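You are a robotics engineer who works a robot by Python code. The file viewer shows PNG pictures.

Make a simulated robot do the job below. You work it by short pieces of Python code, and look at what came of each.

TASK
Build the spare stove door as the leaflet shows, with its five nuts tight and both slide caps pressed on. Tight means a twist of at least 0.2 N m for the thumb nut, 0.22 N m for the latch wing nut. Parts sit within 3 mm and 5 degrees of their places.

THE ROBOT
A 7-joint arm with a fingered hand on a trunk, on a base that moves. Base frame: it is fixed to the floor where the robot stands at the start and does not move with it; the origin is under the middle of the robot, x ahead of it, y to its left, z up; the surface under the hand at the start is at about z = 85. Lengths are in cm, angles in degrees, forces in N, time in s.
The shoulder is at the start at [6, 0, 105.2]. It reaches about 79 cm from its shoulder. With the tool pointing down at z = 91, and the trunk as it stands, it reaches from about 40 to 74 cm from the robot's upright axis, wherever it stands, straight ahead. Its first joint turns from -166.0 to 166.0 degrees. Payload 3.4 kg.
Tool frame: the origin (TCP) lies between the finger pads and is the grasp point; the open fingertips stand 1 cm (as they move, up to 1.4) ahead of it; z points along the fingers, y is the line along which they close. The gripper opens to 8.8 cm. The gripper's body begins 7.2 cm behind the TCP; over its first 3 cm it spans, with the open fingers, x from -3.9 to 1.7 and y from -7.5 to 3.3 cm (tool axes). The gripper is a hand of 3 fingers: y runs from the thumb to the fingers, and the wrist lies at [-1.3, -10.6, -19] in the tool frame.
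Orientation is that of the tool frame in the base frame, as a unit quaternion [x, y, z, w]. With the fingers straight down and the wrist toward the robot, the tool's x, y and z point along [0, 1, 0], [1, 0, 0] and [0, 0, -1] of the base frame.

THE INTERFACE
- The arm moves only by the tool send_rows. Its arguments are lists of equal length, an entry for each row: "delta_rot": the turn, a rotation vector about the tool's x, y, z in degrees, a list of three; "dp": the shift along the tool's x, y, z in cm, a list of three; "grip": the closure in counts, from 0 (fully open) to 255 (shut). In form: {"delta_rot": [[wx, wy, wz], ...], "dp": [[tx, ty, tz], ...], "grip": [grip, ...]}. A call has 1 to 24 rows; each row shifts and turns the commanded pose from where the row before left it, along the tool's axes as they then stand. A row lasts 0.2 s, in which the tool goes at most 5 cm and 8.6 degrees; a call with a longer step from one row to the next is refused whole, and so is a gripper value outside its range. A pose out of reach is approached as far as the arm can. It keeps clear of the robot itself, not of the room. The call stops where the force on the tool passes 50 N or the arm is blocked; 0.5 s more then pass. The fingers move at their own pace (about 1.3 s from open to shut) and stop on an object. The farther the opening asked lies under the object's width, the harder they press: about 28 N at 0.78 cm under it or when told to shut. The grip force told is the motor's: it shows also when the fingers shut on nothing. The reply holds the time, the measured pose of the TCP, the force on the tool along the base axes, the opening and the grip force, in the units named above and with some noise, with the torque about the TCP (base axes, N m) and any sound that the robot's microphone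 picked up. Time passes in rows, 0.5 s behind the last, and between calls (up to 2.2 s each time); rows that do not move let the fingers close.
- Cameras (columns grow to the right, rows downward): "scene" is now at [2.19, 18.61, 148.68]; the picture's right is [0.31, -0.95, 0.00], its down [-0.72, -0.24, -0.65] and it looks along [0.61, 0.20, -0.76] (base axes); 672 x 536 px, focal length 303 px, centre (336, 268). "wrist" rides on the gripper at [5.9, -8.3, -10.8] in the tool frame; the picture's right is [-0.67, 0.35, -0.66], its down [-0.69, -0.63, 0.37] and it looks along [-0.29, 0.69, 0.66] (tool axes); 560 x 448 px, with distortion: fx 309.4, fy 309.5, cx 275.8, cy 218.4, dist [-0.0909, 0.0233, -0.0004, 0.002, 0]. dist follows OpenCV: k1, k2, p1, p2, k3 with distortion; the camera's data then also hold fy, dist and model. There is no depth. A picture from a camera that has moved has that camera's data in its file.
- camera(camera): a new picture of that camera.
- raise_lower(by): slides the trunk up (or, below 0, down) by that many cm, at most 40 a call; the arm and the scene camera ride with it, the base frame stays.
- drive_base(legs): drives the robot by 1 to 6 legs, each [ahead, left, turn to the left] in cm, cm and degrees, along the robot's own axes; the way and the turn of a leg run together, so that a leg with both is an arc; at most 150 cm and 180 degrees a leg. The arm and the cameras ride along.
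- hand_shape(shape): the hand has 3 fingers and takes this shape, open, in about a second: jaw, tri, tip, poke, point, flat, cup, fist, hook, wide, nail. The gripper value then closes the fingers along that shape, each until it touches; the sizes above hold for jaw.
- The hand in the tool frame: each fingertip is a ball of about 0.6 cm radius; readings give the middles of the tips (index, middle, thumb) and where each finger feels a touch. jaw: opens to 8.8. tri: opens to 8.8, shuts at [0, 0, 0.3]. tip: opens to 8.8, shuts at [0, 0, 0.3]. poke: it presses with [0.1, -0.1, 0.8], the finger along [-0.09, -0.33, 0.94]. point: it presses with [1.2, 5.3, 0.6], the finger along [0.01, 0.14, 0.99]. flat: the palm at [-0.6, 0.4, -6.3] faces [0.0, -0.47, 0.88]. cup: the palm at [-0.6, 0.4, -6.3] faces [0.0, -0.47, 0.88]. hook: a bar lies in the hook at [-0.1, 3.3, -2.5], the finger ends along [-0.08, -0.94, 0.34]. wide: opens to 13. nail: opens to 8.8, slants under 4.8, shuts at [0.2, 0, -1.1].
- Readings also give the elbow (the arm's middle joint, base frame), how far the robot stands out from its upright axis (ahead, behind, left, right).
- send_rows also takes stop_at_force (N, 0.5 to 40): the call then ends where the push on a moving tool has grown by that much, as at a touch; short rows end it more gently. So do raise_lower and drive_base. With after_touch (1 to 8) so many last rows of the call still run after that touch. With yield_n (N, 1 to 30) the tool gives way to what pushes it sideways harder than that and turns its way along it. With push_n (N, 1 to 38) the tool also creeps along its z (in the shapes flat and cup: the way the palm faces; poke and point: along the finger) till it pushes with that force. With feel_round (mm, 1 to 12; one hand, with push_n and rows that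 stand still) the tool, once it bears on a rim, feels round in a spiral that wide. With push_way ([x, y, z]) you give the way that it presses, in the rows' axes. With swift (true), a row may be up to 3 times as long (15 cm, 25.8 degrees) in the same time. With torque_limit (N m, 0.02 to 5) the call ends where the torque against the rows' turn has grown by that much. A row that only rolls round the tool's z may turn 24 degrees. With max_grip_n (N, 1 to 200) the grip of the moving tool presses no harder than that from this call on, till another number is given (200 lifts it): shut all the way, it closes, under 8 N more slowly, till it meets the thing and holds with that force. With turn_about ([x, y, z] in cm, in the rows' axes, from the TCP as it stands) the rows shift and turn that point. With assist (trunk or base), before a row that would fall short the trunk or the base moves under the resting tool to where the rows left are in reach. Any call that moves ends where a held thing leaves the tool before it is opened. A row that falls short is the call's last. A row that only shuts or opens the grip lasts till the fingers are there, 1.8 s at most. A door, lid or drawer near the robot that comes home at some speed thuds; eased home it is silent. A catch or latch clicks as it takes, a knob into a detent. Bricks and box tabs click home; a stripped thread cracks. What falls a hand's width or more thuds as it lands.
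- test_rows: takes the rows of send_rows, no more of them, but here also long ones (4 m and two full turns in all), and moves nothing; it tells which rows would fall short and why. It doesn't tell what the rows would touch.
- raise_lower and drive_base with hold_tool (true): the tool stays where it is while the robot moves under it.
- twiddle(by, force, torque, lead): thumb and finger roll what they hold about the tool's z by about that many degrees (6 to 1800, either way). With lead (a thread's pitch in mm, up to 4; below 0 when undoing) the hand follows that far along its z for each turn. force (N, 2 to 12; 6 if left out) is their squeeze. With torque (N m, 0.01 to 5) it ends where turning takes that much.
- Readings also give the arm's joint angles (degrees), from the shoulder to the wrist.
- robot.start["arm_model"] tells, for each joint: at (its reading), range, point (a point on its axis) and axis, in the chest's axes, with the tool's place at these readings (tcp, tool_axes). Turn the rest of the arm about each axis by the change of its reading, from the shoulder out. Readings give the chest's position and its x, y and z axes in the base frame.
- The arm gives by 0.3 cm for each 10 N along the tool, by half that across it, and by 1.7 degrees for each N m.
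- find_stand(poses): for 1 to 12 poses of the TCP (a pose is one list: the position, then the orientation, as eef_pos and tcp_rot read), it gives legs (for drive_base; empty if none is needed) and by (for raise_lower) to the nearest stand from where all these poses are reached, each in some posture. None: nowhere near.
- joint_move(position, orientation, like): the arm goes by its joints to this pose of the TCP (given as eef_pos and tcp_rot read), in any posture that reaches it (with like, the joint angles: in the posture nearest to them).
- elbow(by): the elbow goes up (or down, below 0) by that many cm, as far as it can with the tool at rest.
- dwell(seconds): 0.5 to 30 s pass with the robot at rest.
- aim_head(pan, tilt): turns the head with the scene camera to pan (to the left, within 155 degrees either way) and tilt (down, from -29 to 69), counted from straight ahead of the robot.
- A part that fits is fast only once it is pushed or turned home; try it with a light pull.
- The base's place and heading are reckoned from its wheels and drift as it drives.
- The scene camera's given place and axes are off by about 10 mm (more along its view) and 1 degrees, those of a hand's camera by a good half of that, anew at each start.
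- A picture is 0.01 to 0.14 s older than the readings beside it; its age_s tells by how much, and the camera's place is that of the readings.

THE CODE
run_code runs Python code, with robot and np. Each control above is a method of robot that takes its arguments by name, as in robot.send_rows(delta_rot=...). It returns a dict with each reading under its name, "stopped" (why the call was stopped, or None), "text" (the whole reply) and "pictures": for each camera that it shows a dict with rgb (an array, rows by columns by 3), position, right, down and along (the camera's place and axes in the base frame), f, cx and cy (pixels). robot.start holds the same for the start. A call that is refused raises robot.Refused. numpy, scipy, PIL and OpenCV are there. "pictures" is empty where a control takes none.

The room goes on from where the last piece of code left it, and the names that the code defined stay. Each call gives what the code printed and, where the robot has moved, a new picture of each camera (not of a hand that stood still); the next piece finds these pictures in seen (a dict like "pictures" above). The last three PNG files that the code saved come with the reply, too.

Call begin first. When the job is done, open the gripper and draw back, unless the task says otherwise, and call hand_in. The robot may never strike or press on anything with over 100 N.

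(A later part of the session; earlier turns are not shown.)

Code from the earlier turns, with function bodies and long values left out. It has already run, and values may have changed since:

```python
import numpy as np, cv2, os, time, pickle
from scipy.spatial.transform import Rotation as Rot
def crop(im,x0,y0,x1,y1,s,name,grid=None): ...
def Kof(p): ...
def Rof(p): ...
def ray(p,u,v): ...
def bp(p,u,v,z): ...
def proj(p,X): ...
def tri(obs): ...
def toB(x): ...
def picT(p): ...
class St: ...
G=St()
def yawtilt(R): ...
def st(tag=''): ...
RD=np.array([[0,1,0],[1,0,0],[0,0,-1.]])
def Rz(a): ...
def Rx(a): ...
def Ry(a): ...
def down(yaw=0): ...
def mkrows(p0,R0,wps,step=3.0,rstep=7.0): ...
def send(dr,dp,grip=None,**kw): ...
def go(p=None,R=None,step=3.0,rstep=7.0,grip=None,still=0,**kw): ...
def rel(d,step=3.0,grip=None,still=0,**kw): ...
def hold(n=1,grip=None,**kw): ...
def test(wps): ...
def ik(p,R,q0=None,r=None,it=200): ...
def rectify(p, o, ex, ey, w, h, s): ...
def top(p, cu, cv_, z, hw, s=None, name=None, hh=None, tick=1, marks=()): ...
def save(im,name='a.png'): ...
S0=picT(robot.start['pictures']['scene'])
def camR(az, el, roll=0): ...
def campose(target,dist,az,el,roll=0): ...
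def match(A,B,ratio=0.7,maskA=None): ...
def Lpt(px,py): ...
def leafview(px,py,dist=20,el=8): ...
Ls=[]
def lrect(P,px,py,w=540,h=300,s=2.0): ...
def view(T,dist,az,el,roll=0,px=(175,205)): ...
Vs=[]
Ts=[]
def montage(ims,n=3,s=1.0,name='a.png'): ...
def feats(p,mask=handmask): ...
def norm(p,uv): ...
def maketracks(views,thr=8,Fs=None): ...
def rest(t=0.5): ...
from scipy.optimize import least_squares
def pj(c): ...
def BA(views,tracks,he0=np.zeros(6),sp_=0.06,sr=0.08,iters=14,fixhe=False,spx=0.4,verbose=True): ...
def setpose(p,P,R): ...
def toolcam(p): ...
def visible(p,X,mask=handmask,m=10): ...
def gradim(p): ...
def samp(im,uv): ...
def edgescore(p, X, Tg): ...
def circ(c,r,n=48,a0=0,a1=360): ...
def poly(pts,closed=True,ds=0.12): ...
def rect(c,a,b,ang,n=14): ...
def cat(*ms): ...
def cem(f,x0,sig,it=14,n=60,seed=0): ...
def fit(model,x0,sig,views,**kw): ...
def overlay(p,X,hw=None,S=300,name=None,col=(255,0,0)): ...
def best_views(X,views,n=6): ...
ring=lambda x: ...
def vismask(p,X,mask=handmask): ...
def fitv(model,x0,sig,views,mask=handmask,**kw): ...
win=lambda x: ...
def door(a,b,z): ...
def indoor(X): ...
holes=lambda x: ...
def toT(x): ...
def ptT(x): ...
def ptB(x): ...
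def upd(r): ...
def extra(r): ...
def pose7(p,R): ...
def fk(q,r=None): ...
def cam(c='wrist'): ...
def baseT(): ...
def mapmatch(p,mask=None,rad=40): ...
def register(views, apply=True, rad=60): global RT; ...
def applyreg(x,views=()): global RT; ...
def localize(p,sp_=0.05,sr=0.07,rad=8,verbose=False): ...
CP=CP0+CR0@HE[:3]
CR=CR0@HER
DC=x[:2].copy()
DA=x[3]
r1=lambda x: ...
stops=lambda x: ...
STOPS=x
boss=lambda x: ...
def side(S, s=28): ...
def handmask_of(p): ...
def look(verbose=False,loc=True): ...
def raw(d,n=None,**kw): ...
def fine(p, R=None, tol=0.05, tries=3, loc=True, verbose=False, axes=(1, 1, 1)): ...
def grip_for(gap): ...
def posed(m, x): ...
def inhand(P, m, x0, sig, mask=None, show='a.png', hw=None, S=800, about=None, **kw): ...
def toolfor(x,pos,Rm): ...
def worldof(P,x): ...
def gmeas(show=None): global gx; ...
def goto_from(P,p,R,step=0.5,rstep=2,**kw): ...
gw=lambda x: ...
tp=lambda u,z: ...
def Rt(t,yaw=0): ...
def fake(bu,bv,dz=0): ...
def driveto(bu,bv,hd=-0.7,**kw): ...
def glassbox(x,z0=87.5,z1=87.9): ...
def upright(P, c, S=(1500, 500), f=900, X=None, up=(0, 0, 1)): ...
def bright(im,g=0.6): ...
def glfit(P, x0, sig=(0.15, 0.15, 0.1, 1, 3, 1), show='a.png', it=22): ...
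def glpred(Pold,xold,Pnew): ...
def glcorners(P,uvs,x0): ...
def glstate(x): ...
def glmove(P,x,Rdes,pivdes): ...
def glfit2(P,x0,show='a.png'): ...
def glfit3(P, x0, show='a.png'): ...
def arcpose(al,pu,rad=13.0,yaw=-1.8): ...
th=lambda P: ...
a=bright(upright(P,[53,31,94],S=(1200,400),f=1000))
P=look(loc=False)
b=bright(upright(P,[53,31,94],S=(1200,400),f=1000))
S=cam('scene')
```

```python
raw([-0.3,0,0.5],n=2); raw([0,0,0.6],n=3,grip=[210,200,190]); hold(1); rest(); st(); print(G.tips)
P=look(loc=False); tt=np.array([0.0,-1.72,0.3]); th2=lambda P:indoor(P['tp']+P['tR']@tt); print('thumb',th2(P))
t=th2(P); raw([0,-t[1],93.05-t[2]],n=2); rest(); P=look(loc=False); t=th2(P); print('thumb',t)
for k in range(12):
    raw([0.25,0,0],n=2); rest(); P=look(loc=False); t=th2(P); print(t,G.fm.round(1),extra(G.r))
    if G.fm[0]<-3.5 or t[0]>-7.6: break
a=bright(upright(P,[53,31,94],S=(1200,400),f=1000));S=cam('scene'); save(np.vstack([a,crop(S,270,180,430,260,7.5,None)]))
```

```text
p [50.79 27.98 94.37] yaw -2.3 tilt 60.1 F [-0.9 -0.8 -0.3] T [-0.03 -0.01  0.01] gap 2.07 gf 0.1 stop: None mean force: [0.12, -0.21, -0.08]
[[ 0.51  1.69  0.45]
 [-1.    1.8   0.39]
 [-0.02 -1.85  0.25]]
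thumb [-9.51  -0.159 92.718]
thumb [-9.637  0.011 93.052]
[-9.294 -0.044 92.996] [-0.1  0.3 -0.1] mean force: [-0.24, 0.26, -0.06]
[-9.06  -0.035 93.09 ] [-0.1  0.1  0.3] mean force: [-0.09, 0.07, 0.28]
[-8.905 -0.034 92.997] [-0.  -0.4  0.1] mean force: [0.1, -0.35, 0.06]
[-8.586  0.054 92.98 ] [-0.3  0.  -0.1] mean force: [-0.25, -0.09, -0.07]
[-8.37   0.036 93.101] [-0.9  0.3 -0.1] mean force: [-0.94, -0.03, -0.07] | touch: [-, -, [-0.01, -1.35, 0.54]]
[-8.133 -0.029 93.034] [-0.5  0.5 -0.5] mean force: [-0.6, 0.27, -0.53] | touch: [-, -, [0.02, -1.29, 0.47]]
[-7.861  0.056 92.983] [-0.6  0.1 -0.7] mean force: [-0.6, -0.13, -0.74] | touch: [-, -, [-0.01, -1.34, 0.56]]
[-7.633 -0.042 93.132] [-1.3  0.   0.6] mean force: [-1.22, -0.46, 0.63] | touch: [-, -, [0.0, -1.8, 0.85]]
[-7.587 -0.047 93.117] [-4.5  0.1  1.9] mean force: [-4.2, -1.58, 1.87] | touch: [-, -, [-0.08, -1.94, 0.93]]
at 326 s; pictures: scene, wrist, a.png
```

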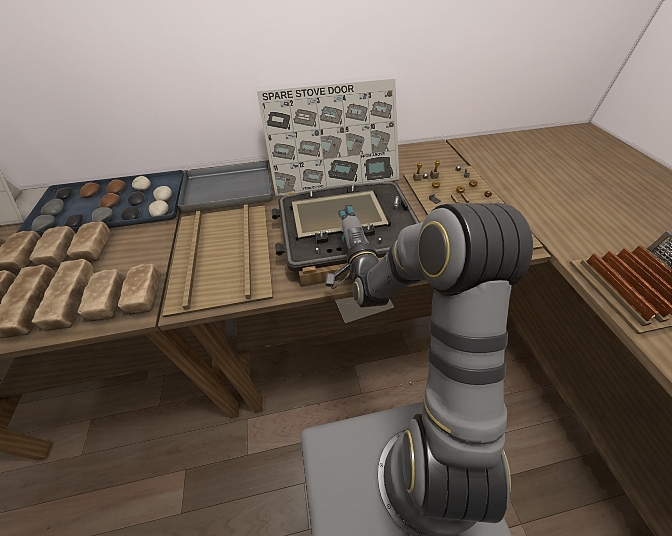

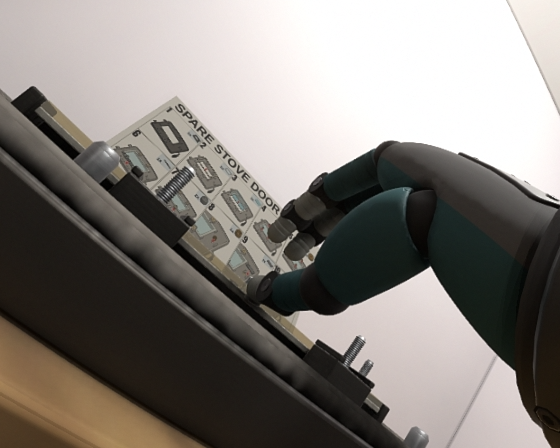

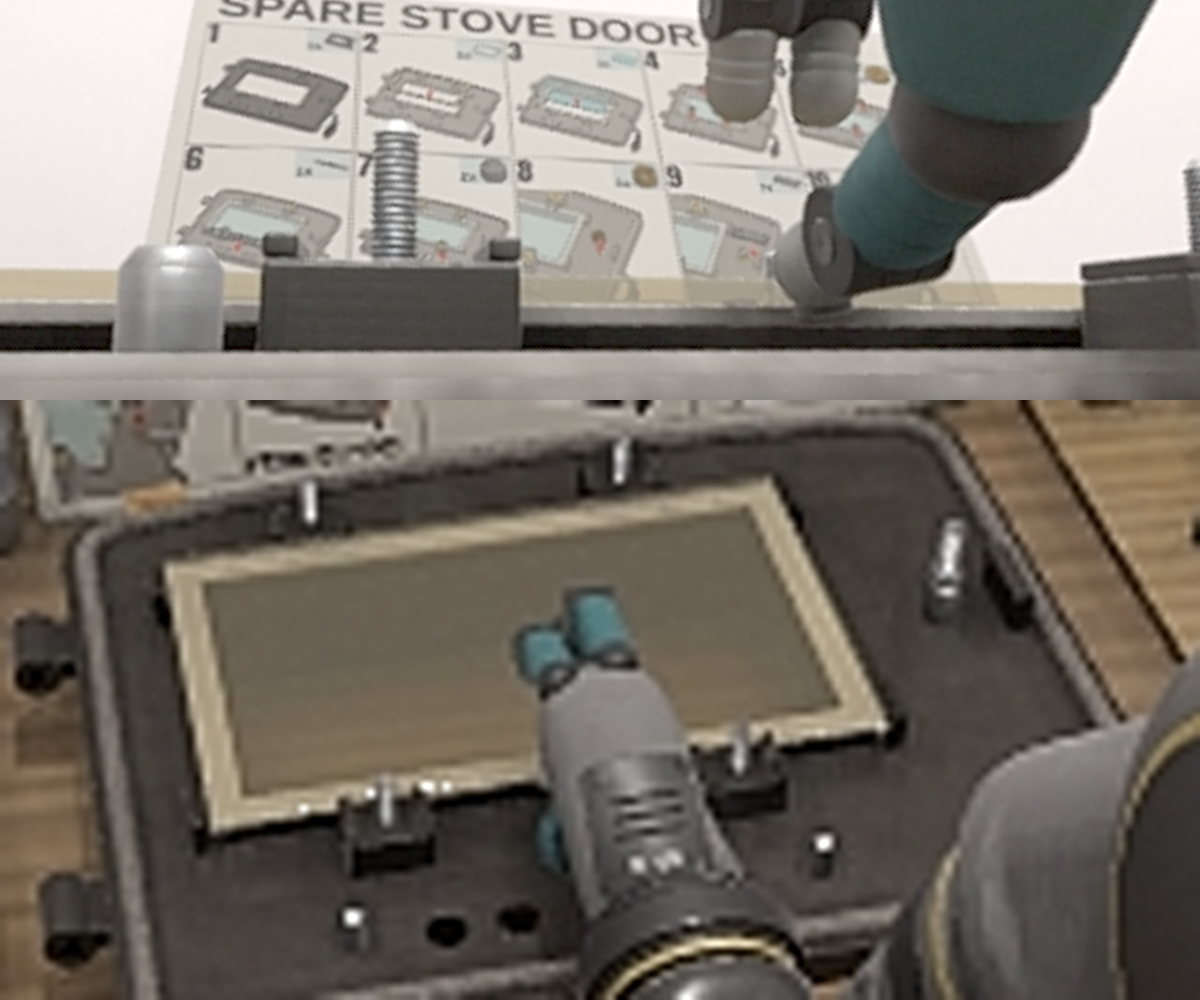

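```python
raw([-1.2,0,0.6],n=3); rest(); P=look(loc=False)
Xg=glassbox([*DC,0,DA],92.5,92.9)[0]
a=np.vstack([np.hstack([bright(upright(P,door(-7.2,v,92.7),S=(700,300),f=2200,X=XX)) for v in(10.5,-10.5)]) for XX in(None,Xg)]); save(a,'a.png')
raw([0,0,5],n=3); go([54,28,104],Rt(60,0)); go([55,26,104],down(5)); rest(); st(); P=look(True); print(G.q)
overlay(P,rect([*DC,92.9],14.4,23.4,DA,40)[0],S=900,hw=230,name='b.png');
```

```text
p [ 55.04  26.15 103.96] yaw 5.0 tilt 0.3 F [-1.  -1.1  0.3] T [-0.04  0.02  0.  ] gap 2.05 gf 0.1 stop: None mean force: [0.1, 0.27, 0.07]
localize n 256 [-0.029  0.002  0.029 -0.001 -0.036 -0.015] med 0.22
[10.5 23.7  9.4 74.1  1.9 45.6 -9.6]
at 332 s; pictures: scene, wrist, a.png, b.png
```

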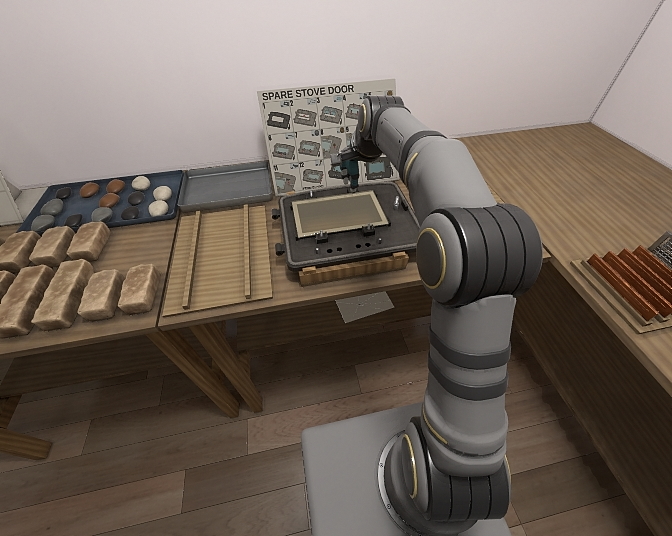

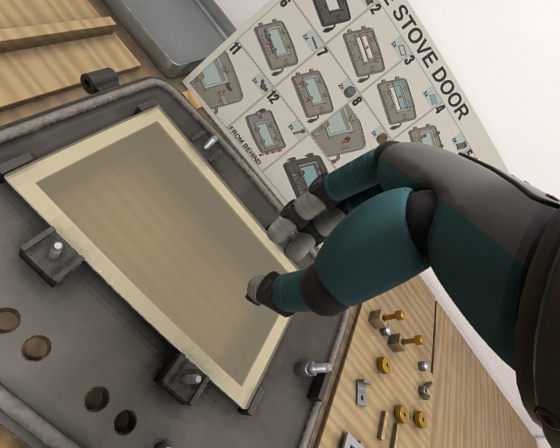

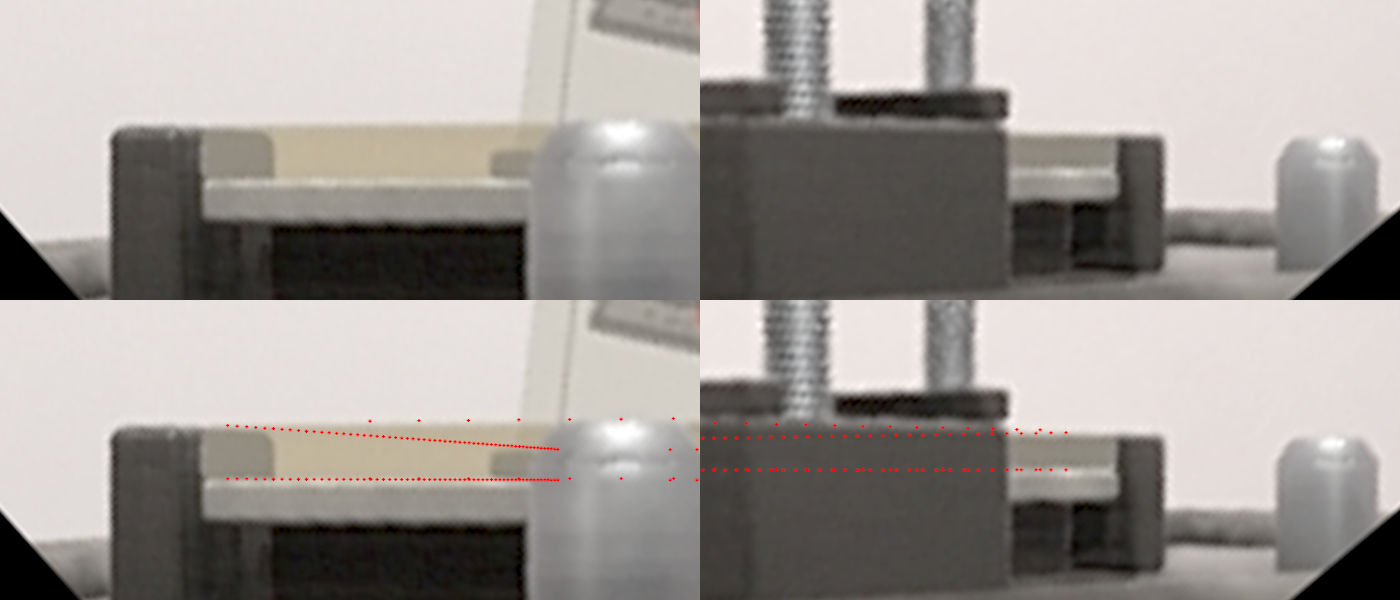

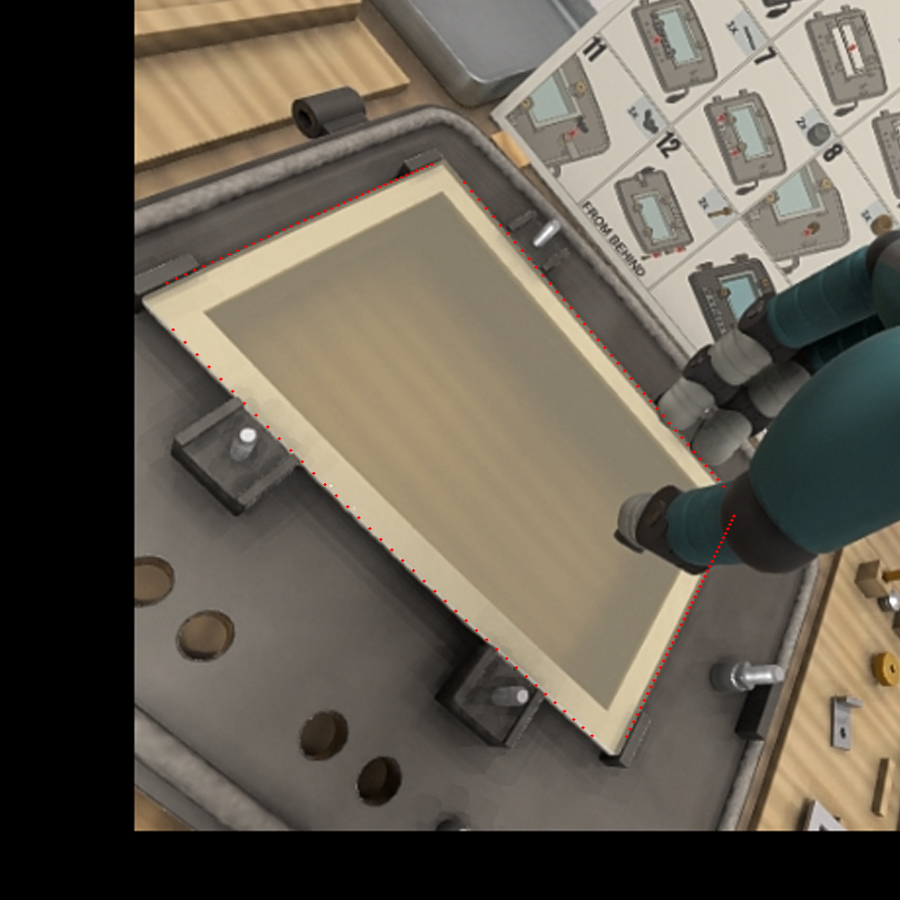

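```python
ims=[lrect(Ls[3],600,560,150,110,4),lrect(Ls[1],1060,570,150,110,4),lrect(Ls[4],690,830,230,170,2.6),lrect(Ls[2],880,330,150,110,4),lrect(Ls[0],1040,870,250,183,2.4),lrect(Ls[5],130,860,200,147,3)]
montage(ims,3,1,'a.png')
def clipm(x,d):
    # x: hole u,v, top z of the plate, direction of the tab; d: back, front, width, hole r, tab thickness, tab height
    R=Rz(x[3]);c=np.array(x[:3]); b,f,w,r,t,h=d
    m=cat(circ([0,0,0],r,24),poly([[f-t,w/2,0],[-b,w/2,0],[-b,-w/2,0],[f-t,-w/2,0]],False,ds=0.16*np.hypot(b+f,0)/np.hypot(1.1+2,0)) if 0 else cat(*[seg(a,bb,16) for a,bb in[([f-t,w/2,0],[-b,w/2,0]),([-b,w/2,0],[-b,-w/2,0]),([-b,-w/2,0],[f-t,-w/2,0])]]),rect([f-t/2,0,h],t,w,0,8))
    return m[0]@R.T+c,m[1]@R.T
def seg(a,b,n):
    a=np.array(a,float);b=np.array(b,float);s=((np.arange(n)+.5)/n)[:,None];return a+(b-a)*s,np.tile((b-a)/np.linalg.norm(b-a),(n,1))
ims=[];CL=[];CD=[]
for (u,v),a in[((66.1,-4.55),22),((54.1,-9.85),102),((49.7,-13.5),0),((50.0,-19.8),-121)]:
    uv=proj(Ts[11],[u,v,86]);X0=bp(Ts[11],*uv,86.25);vs=best_views(X0,Vs+Ts,7)
    x,s=fit(lambda x:clipm(x[:4],x[4:]),[*X0,a,1.05,2.15,2.0,.35,.3,1.1],[.05,.05,.1,3,.05,.1,.05,.02,.03,.15],vs,it=22);print(x,round(s,2));CL.append(x[:4]);CD.append(x[4:])
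    ims+=[overlay(p,clipm(x[:4],x[4:])[0],S=260) for p in vs[:6]]
montage(ims,6,1,'b.png')
```

```text
[65.783 -4.57  86.302 21.511  0.997  2.207  1.918  0.34   0.326  1.033] 6.63
[ 53.901  -9.811  86.323 102.868   0.977   2.255   1.94    0.343   0.37    1.033] 7.96
[ 49.548 -13.398  86.336   1.901   0.968   2.246   1.941   0.342   0.358   1.045] 7.89
[  49.875  -19.622   86.342 -119.258    0.959    2.261    1.945    0.347    0.355    1.02 ] 7.49
at 332 s; pictures: a.png, b.png
```

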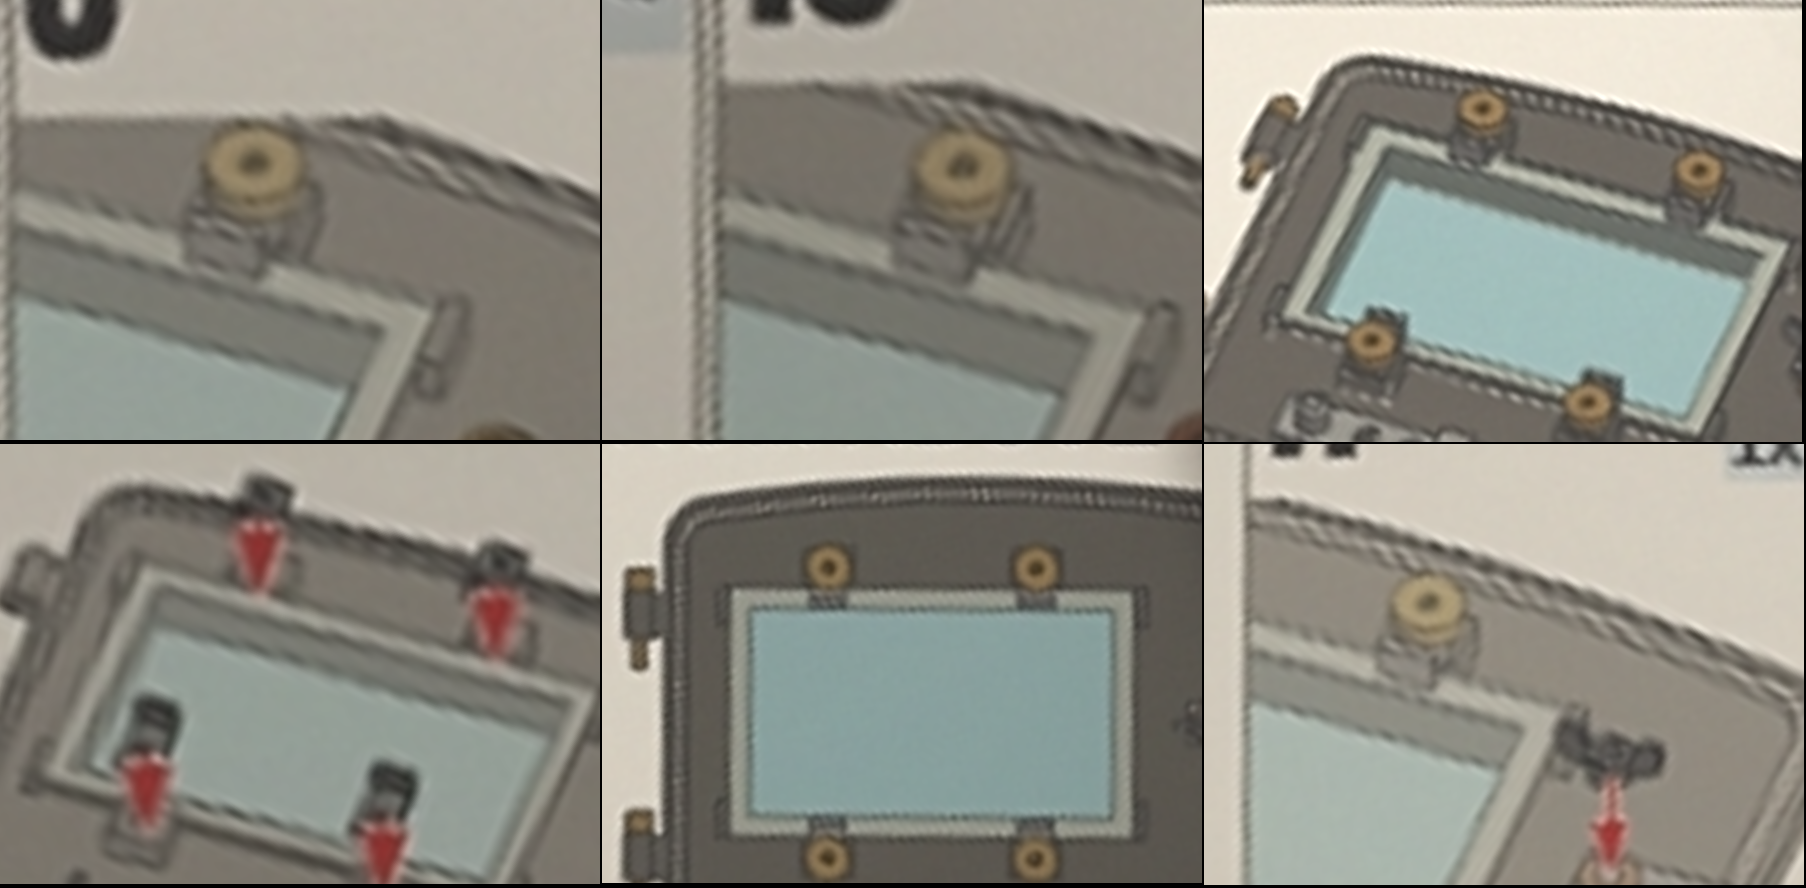

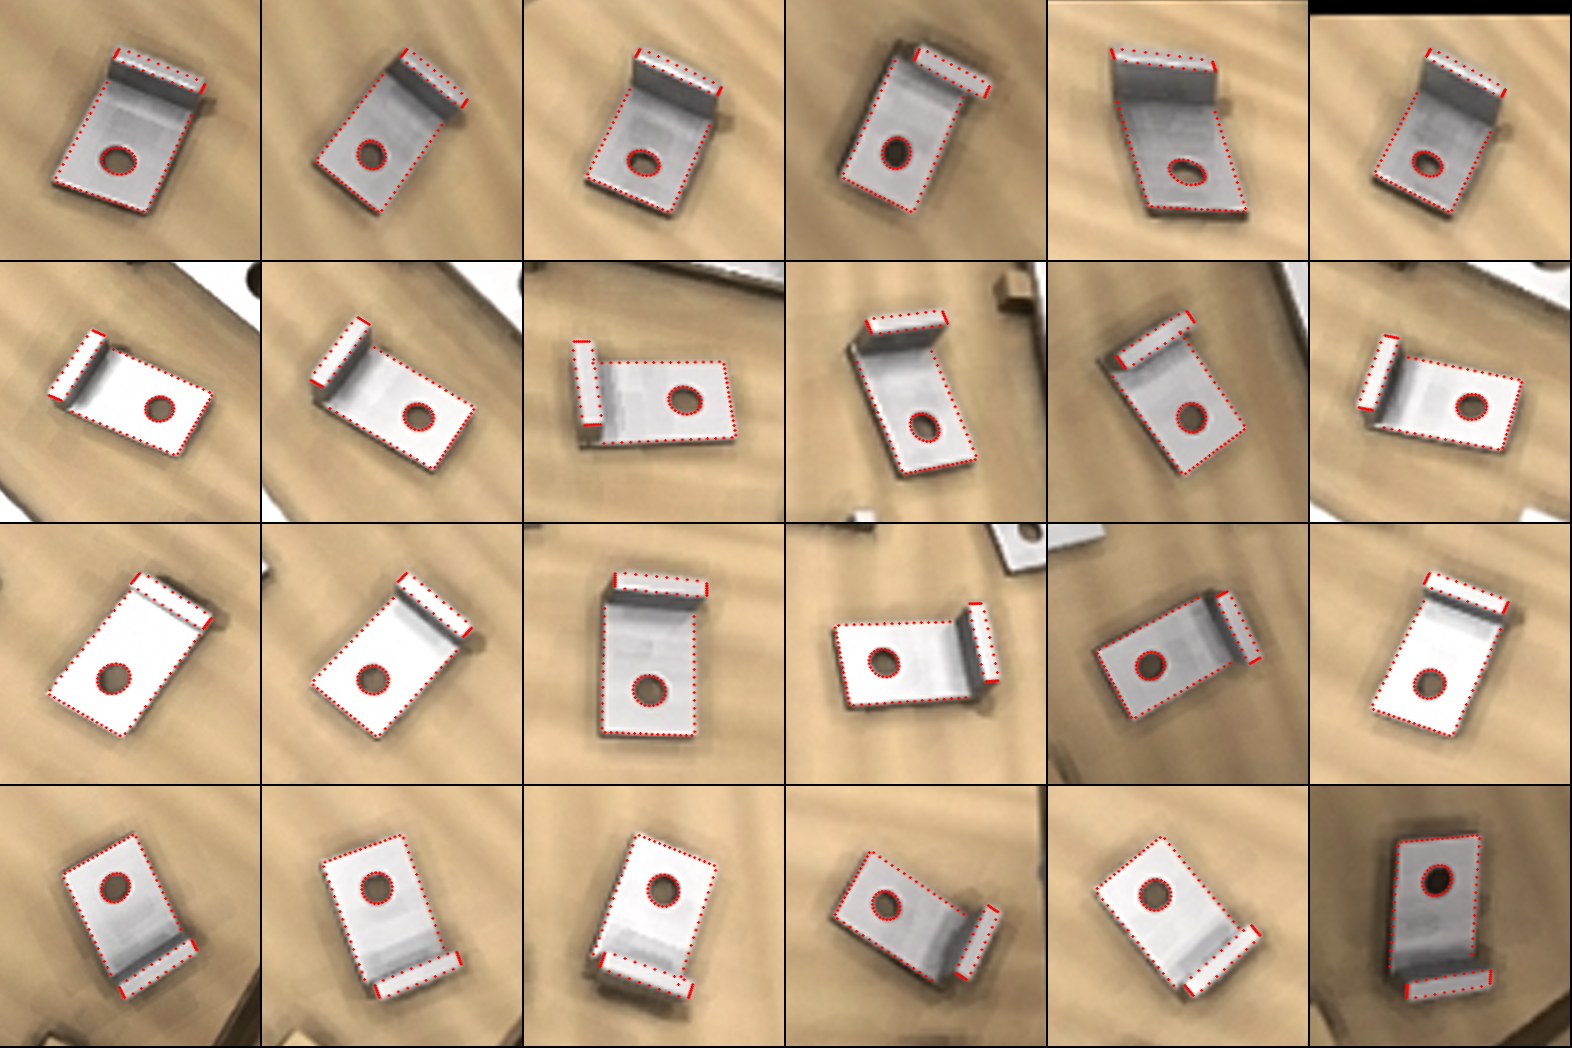

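```python
for n,(u,v) in dict(rfoot=(416,411),lfoot1=(196,422),lfoot2=(221,421)).items(): print(n,bp(S0,u,v,0))
S=cam('scene')
for n,(u,v,z) in dict(platFL=(303,431,88),rfoot=(450,357,0),l1=(235,415,0),l2=(258,409,0),rtab=(560,262,85),rtab2=(672,357,85)).items(): print(n,bp(S,u,v,z),baseT())
CLD=np.array([0.98,2.25,1.95,.345,.36,1.03])
def clipgrasp(c): return np.r_[c[:2]+Rz(c[3])[:2,:2]@[2.07,0],87.25], down(c[3]+90)
def iksweep(p,yaw,r,q0=(0,15,0,95,0,50,0)):
    q=np.array(q0,float)
    for y in np.linspace(0,yaw,8): q,e=ik(np.array(p,float),down(y),q,r,it=60)
    return q.round(0),round(e,2)
for bu,bv in[(13,7),(16,7),(13,18),(16,18)]:
    r=fake(bu,bv,4); print(bu,bv)
    for c,y in zip(CL,(111.5,-167,92,-29)): print('  pick',y,*iksweep(clipgrasp(c)[0],y,r))
    print('  pick 193',*iksweep(clipgrasp(CL[1])[0],193,r))
    for a,b in[(-1,-1),(-1,1),(1,-1),(1,1)]: print('  place',a,b,*iksweep(door(a*6.33,b*6,97),-90*a,r))
```

```text
rfoot [ 46.584 -22.958   0.   ]
lfoot1 [48.446 76.791  0.   ]
lfoot2 [48.134 65.659  0.   ]
platFL [11.524 43.802 88.   ] [-6.297 27.173 -0.642]
rfoot [ 51.894 -30.521   0.   ] [-6.297 27.173 -0.642]
l1 [47.531 76.268  0.   ] [-6.297 27.173 -0.642]
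l2 [47.858 66.09   0.   ] [-6.297 27.173 -0.642]
rtab [ 38.228 -30.17   85.   ] [-6.297 27.173 -0.642]
rtab2 [  9.296 -33.955  85.   ] [-6.297 27.173 -0.642]
13 7
  pick 111.5 [  28.   80.   42.   23.  -11.  105. -123.] 0.02
  pick -167 [ 13.  40.  -0.  89. 164. -85. -21.] 0.02
  pick 92 [  43.   41.    2.   88.   25.   80. -144.] 0.0
  pick -29 [  46.   16.   -4.  128.   85.   14. -102.] 0.01
  pick 193 [  58.   65.   68.   89.  -58.  108. -172.] 0.12
  place -1 -1 [ -40.   12.  -35.  113.   50.   64. -111.] 0.01
  place -1 1 [  8.  21.  39. 104.  28.  45. -81.] 0.02
  place 1 -1 [-39.  48. -18.  58. -20.  92. 117.] 0.0
  place 1 1 [-42.  70. -13.  18. -19. 111. 121.] 1.86
16 7
  pick 111.5 [  40.   68.   45.   51.  -11.   93. -122.] 0.01
  pick -167 [ 13.  35.  -2.  98. 164. -81. -21.] 0.02
  pick 92 [  38.   37.   -8.   95.   29.   80. -151.] 0.0
  pick -29 [  43.   13.  -12.  132.   89.   18. -109.] 0.02
  pick 193 [  62.   59.   67.   98.  -54.  103. -172.] 0.05
  place -1 -1 [ -80.   15.  -77.  121.   57.   68. -116.] 0.01
  place -1 1 [-12.  12.  17. 112.  42.  47. -89.] 0.02
  place 1 -1 [-38.  40. -10.  70. -25.  90. 123.] 0.01
  place 1 1 [-44.  71. -12.  15. -20. 115. 121.] 0.57
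13 18
  pick 111.5 [  31.   85.   23.    7.    1.  111. -136.] 3.29
  pick -167 [ 32.  48.   9.  75. 152. -89. -29.] 0.0
  pick 92 [  52.   60.    4.   54.   19.   97. -145.] 0.01
  pick -29 [ 53.  31.  -8. 104.  64.  25. -85.] 0.01
  pick 193 [  66.   78.   78.   75.  -79.  115. -172.] 5.75
  place -1 -1 [ -43.   19.  -59.  113.   52.   79. -128.] 0.01
  place -1 1 [ -36.   12.  -28.  113.   49.   62. -109.] 0.01
  place 1 -1 [-34.  37. -23.  77. -23.  78. 110.] 0.01
  place 1 1 [-40.  50. -18.  55. -19.  94. 117.] 0.0
16 18
  pick 111.5 [  33.   84.   24.    9.    0.  113. -137.] 1.5
  pick -167 [ 29.  42.   2.  84. 156. -84. -32.] 0.0
  pick 92 [  52.   54.   -2.   63.   21.   94. -150.] 0.0
  pick -29 [ 54.  29. -12. 108.  68.  27. -93.] 0.0
  pick 193 [  73.   77.   79.   85.  -79.  115. -172.] 4.7
  place -1 -1 [-94. -27. -95. 120.  12.  59. -98.] 0.0
  place -1 1 [ -72.   10.  -66.  120.   54.   64. -112.] 0.01
  place 1 -1 [-27.  29. -10.  87. -31.  78. 117.] 0.01
  place 1 1 [-39.  41. -11.  67. -25.  91. 123.] 0.01
at 332 s; pictures: none, as the robot has not moved
```

```python
go([42,27,110],down(0)); upd(robot.raise_lower(by=4)); upd(robot.hand_shape(shape='tip')); G.grip=0; hold(1,grip=150)
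driveto(8,12); driveto(15.5,9.5); upd(robot.aim_head(pan=-8,tilt=58))
def rereg(poses=(([62,14,104],10),([60,2,102],25))):
    vs=[]
    for p,y in poses: go(p,down(y),step=4); rest(); vs.append(look(loc=False))
    register(vs); return vs
vs=rereg(); print(G.r['trunk travel left (down, up)'])
p,R=clipgrasp(CL[2]); go([56,-8,97],down(45)); go(p+[0,0,5],R); st(); print(G.q); rest(); P=look(True)
Xc=clipm(CL[2],CLD)[0]; overlay(P,Xc,S=700,hw=70,name='a.png'); print(G.tips)
```

```text
base [ 8.254 11.658 -0.842] None 
base [15.461  9.528 -0.542] None 
register [ 0.066 -0.037 -0.104 -0.042] n [305, 265] median px 0.26
[-52.4, 6.6]
 p [ 51.78 -13.37  92.53] yaw 91.6 tilt 0.4 F [ 0.1 -0.  -0.4] T [-0.01  0.02  0.  ] gap 3.67 gf 0.1 stop: None 
[  34.9   36.4  -14.9   84.7   30.4   91.4 -149.5]
localize n 40 [ 0.053 -0.016 -0.009 -0.015  0.019 -0.071] med 1.13
[[ 0.04  2.33  0.38]
 [-0.69 -0.32 -4.04]
 [ 0.04 -2.5   0.21]]
at 349 s; pictures: scene, wrist, a.png
```

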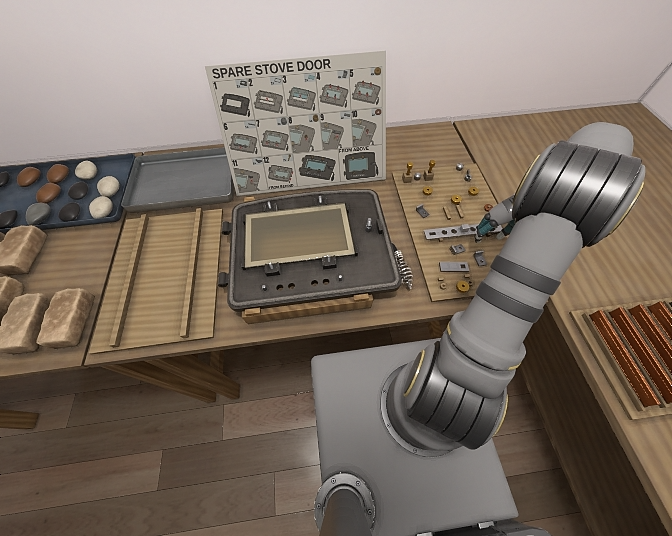

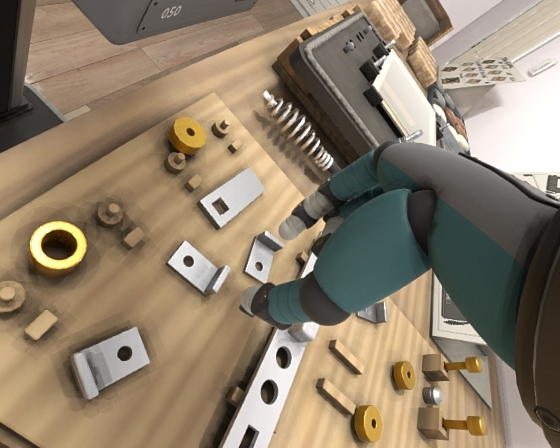

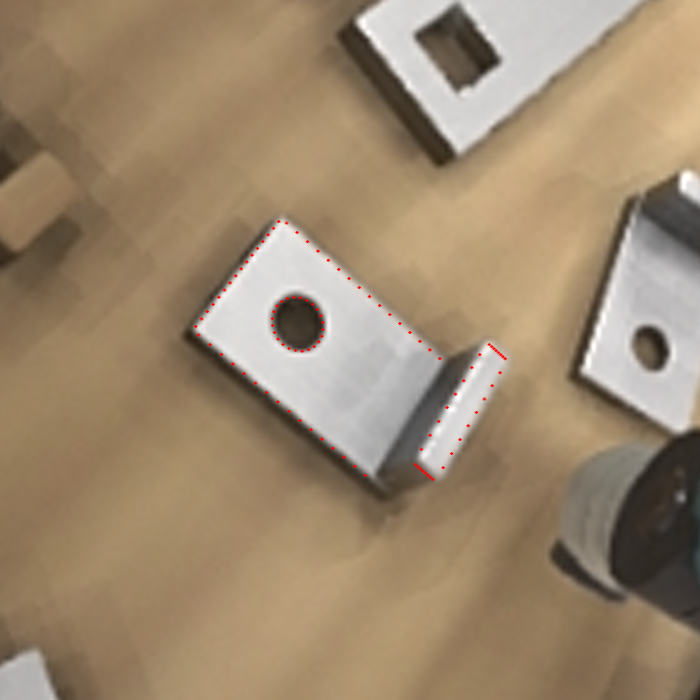

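```python
def clipfit(P,c,sig=(.08,.08,0,1.5)):
    x,s=fitv(lambda x:clipm(x,CLD),c,sig,[P],it=10); return x,s
clm=clipm([0,0,0,0],CLD)
def pickclip(c,force=8):
    hold(1,grip=165); p,R=clipgrasp(c)
    rest(); P=look(); c,s=clipfit(P,c); p,R=clipgrasp(c); print('clip',c,round(s,1))
    goto_from(P,p+[0,0,1.6],R,step=1,stop_at_force=4); rest(); P=look(); c,s=clipfit(P,c); p,R=clipgrasp(c); print('clip',c,round(s,1),P['tp']-p)
    goto_from(P,p,R,step=0.5,stop_at_force=3); st()
    if G.r['stopped']: return None
    rest(); P=look(); c,s=clipfit(P,c); p,R=clipgrasp(c); e=p-P['tp']; print('err',e,round(s,1))
    if np.abs(e).max()>0.1: raw(e,n=1)
    hold(1,grip=185,max_grip_n=force); hold(2,grip=255,max_grip_n=force); st(); print(G.tips)
    raw([0,0,2.5],n=5); rest(); st(); P=look()
    x,s=inhand(P,clm,[0,2.07,-0.92,0,0,-90],[.1,.1,.1,3,2,3],hw=45,S=600,it=20); print('in hand',x,round(s,1))
    return P,x
P,cx=pickclip(CL[2])
```

```text
clip [ 49.548 -13.366  86.336   2.357] 8.6
clip [ 49.532 -13.344  86.336   1.96 ] 7.6 [0.094 0.115 1.517]
 p [ 51.69 -13.4   87.23] yaw 92.1 tilt 0.2 F [ 0.7 -0.3 -0.1] T [-0.02 -0.02 -0.02] gap 3.12 gf 0.1 stop: None 
err [ 0.022  0.099 -0.024] 7.2
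 p [ 51.68 -13.41  87.22] yaw 92.1 tilt 0.2 F [0.2 0.4 0.7] T [0.02 0.   0.  ] gap 1.33 gf 8.1 stop: None mean force: [-0.13, 0.01, 0.08] | touch: [[0.01, 1.08, 0.4], -, [-0.06, -1.02, 0.26]]
[[-0.03  1.46  0.4 ]
 [-0.73 -0.25 -4.45]
 [-0.03 -1.45  0.24]]
 p [ 51.45 -13.28  89.72] yaw 92.1 tilt 0.2 F [-0.2 -0.7 -0.4] T [ 0.01 -0.    0.02] gap 1.37 gf 7.7 stop: None mean force: [0.12, 0.21, -0.46] | touch: [[0.04, 1.0, 0.36], -, [-0.01, -0.99, 0.26]]
in hand [ -0.026   2.014  -1.062  -3.768  -3.787 -90.202] 8.1
at 358 s; pictures: scene, wrist, a.png
```

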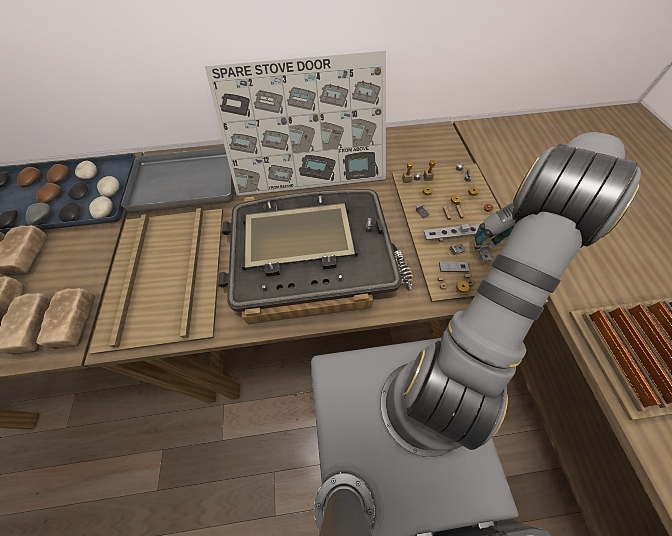

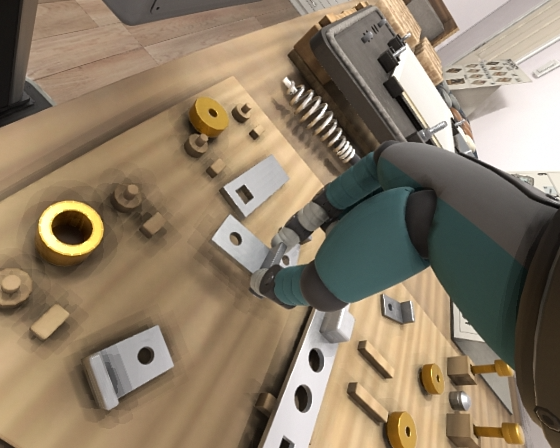

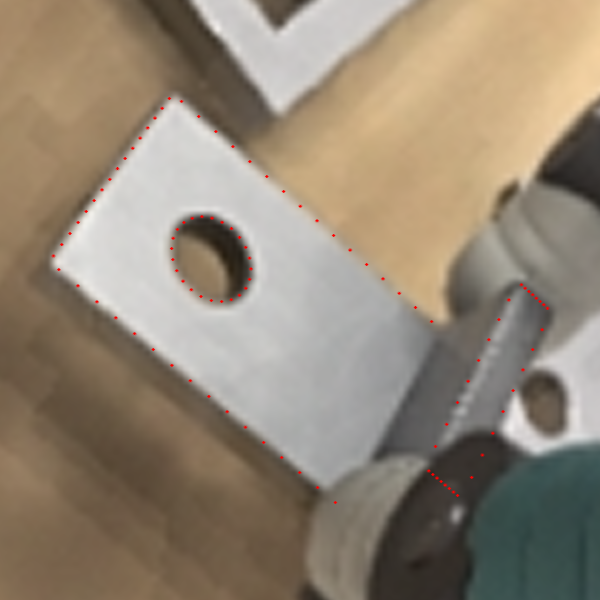

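```python
CAMH=RD@CP
def snapdepth(x,pinch,w=0.7,y0=0.0):
    # slide along the camera ray so that the pinched point lies between the finger tips
    R=Rot.from_rotvec(np.radians(x[3:6])).as_matrix(); c=x[:3]+R@pinch; k=(y0-CAMH[0])/(c[0]-CAMH[0]); k=1+(k-1)*w
    y=x.copy(); y[:3]=CAMH+(x[:3]-CAMH)*k; return y
def doorloc(P,verbose=False,extra=None):
    # refine the picture's place on visible door edges (translation only)
    return P
def studpix(P,c,r=0.2):
    # stud tip seen in the picture, on the plane of its known height
    x,s=fitv(lambda x:circ([x[0],x[1],c[2]],r,24),c[:2],[.06,.06],[P],it=6,n=30); return x-c[:2],s
def clipmeas(stud,ang,show=None,loc=True):
    global cx
    rest(); P=look(loc=loc); x,s=inhand(P,clm,cx,[.04,.04,.05,2,2,1.5],hw=55,S=600,it=12,show=show); cx=snapdepth(x,[2.07,0,0.6])
    pw,Rw=worldof(P,cx); rv=np.degrees(Rot.from_matrix(Rw@Rz(ang).T).as_rotvec())
    print('in hand',cx,'%.1f'%s,'| hole-stud',pw-stud,'rot',rv.round(1),'F',G.fm.round(1),'loc',P.get('dx',np.zeros(3))[:3].round(2))
    return P
stud=door(-8.4,-6,94.7); ang=DA
raw([0,0,9.5],n=4); p,R=toolfor(cx,stud+[0,0,3],Rz(ang)); go(p,R,step=2.5); st(); print(G.q)
P=clipmeas(stud,ang); goto_from(P,*toolfor(cx,stud+[0,0,1.3],Rz(ang))); P=clipmeas(stud,ang)
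print(studpix(P,stud))
overlay(P,np.vstack([circ(stud,0.2,24)[0],posed(clm,np.r_[worldof(P,cx)[0],np.degrees(Rot.from_matrix(worldof(P,cx)[1]).as_rotvec())])[0]]),S=800,hw=60,name='a.png');
```

```text
p [53.47 22.28 98.63] yaw 89.5 tilt 4.2 F [-0.2  0.7  0.5] T [-0.01 -0.02  0.  ] gap 1.37 gf 8.6 stop: None touch: [[0.03, 1.08, 0.29], -, [0.07, -1.06, 0.36]]
[   4.4    6.6    8.2  114.5   40.3   66.7 -104.1]
in hand [ -0.06    1.976  -1.122  -5.523  -4.728 -89.732] 7.7 | hole-stud [ 0.218 -0.047  3.019] rot [-0.4 -1.9  0.5] F [-0.2  0.2 -0.4] loc [ 0.01 -0.02  0.03]
in hand [ -0.022   1.961  -1.181  -5.408  -6.114 -90.059] 8.1 | hole-stud [-0.113 -0.064  1.369] rot [ 0.7 -1.1 -0.4] F [-0.3  0.  -0.3] loc [-0.    0.01 -0.05]
(array([-0.137,  0.047]), np.float64(4.042813455385432))
at 366 s; pictures: scene, wrist, a.png
```

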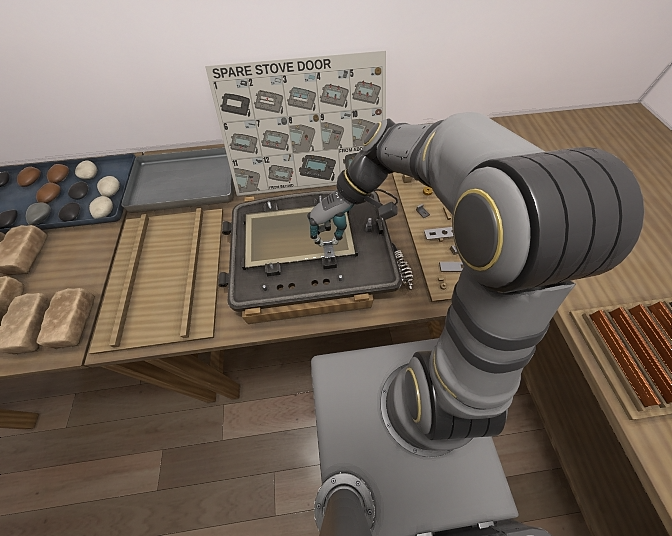

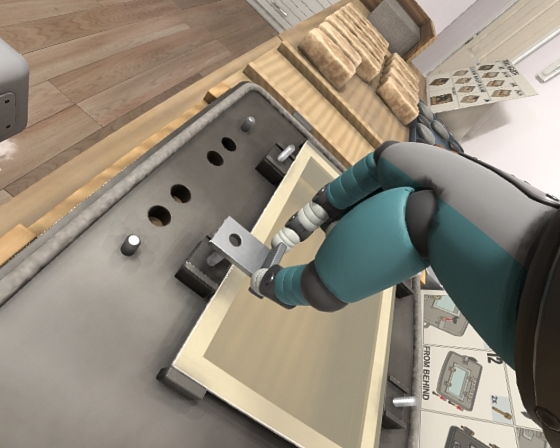

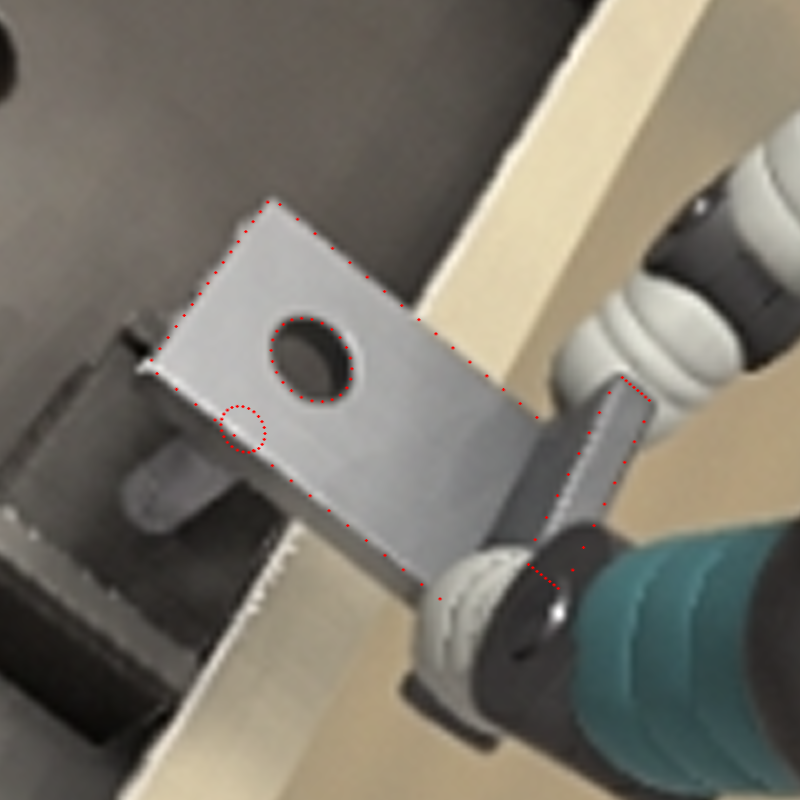

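```python
DM={}
DM['holes']=cat(*[circ(door(-12.4,b,91.41),0.715,20) for b in(-4.8,-2.4,2.4,4.8)])
DM['pegs']=cat(*[circ(door(-12.4,b,92.72),0.275,14) for b in(-7.8,7.8)])
for a in(-1,1):
    for b in(-1,1): DM['stud',a,b]=circ(door(a*8.41,b*6,94.71),0.2,14)
DM['spin']=circ(door(-0.5,-16.02,95.34),0.3,16)
DM['stops']=stops(STOPS)
DM['gask']=rect(door(0.09,0,92.49),12.0,21.0,-0.55,30)
def edgepts(P,X,T,rng=2.5):
    gradim(P); a=proj(P,X).reshape(-1,2); b=proj(P,X+0.01*T).reshape(-1,2); t=b-a; t/=np.linalg.norm(t,axis=1,keepdims=True)+1e-9; n=np.c_[-t[:,1],t[:,0]]
    ds=np.arange(-rng,rng+0.01,0.25); Q=(a[:,None]+ds[None,:,None]*n[:,None]).reshape(-1,2); N=np.repeat(n,len(ds),0)
    g=np.linalg.norm(samp(P['gx'],Q)*N[:,:1]+samp(P['gy'],Q)*N[:,1:],axis=1).reshape(len(a),-1)
    gs=cv2.GaussianBlur(g,(7,1),1.5); k=gs.argmax(1); m=gs.max(1); ok=(k>0)&(k<len(ds)-1)&(m>4)
    k=np.clip(k,1,len(ds)-2); i=np.arange(len(a)); l,c,r=gs[i,k-1],gs[i,k],gs[i,k+1]; d=ds[k]+0.25*np.clip(0.5*(l-r)/(l-2*c+r-1e-9),-1,1)
    return a+n*d[:,None],n,ok,m
def doorloc(P,verbose=False,hide=None,keys=None,sp_=0.06,sr=0.08):
    X,T=cat(*[v for k,v in DM.items() if keys is None or k in keys]); mask=P['mask'].copy()
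    if hide is not None:
        cv2.fillConvexPoly(mask,cv2.convexHull(proj(P,hide).astype(np.int32)),0); mask=cv2.erode(mask,np.ones((7,7),np.uint8))
    ok=vismask(P,X,mask); X=X[ok];T=T[ok]; Xs,uvs=mapmatch(P,mask=mask,rad=6)
    P0=P['position'].copy();R0=Rof(P);x=np.zeros(6)
    def pose(x): return P0+x[:3],Rot.from_rotvec(np.radians(x[3:])).as_matrix()@R0
    for rng,sc in[(3,1.5),(2,0.7),(1.5,0.5)]:
        if len(X)>3: q,n,g,m=edgepts(P,X,T,rng)
        else: q=n=np.zeros((0,2));g=np.zeros(0,bool);m=np.zeros(0);X=np.zeros((0,3))
        def r1(x):
            c,R=pose(x); return ((pj((X-c)@R)-q)*n).sum(1)[g]
        def r2(x):
            c,R=pose(x); return pj((Xs-c)@R)-uvs
        w1=np.minimum(1,np.sqrt(m[g]/15))/np.sqrt(1+(r1(x)/sc)**2)/0.5/max(1,np.sqrt(g.sum()/50))
        w2=1/np.sqrt(1+(np.linalg.norm(r2(x),axis=1)/sc)**2)/0.7/max(1,np.sqrt(len(Xs)/30))
        x=least_squares(lambda x:np.r_[r1(x)*w1,(r2(x)*w2[:,None]).ravel(),x[:3]/sp_,x[3:]/sr],x).x
        c,R=pose(x);P['position']=c;P['right'],P['down'],P['along']=R.T
    P['tR']=R@CR.T;P['tp']=c-P['tR']@CP;P['dx']=x
    if verbose: print('doorloc',g.sum(),len(Xs),x,'edge med %.2f'%np.median(np.abs(r1(x))))
    return X
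def worldpts(P,m,x):
    pw,Rw=worldof(P,x); return m[0]@Rw.T+pw
def clipmeas(stud,ang,show=None):
    global cx
    rest(); P=look(loc=False); x,s=inhand(P,clm,cx,[.04,.04,.05,2,2,1.5],hw=55,S=600,it=12,show=None); cx=snapdepth(x,[2.07,0,0.6])
    X=doorloc(P,hide=worldpts(P,clm,cx))
    pw,Rw=worldof(P,cx); rv=np.degrees(Rot.from_matrix(Rw@Rz(ang).T).as_rotvec())
    print('in hand',cx.round(2),'%.1f'%s,'| hole-stud',(pw-stud).round(3),'rot',rv.round(1),'F',G.fm.round(1),'loc',P['dx'][:3].round(2))
    if show: montage([overlay(P,np.vstack([X,worldpts(P,clm,cx)]),S=800,hw=200),overlay(P,np.vstack([circ(stud,0.2,24)[0],worldpts(P,clm,cx)]),S=800,hw=50)],2,1,show)
    return P
P=clipmeas(stud,ang,'a.png')
```

```text
in hand [ -0.04   1.97  -1.15  -5.91  -5.83 -90.07] 8.4 | hole-stud [-0.104 -0.105  1.404] rot [ 0.2 -1.2 -0.4] F [ 0.  -0.2 -0.7] loc [ 0.01 -0.02 -0.05]
at 366 s; pictures: scene, wrist, a.png
```

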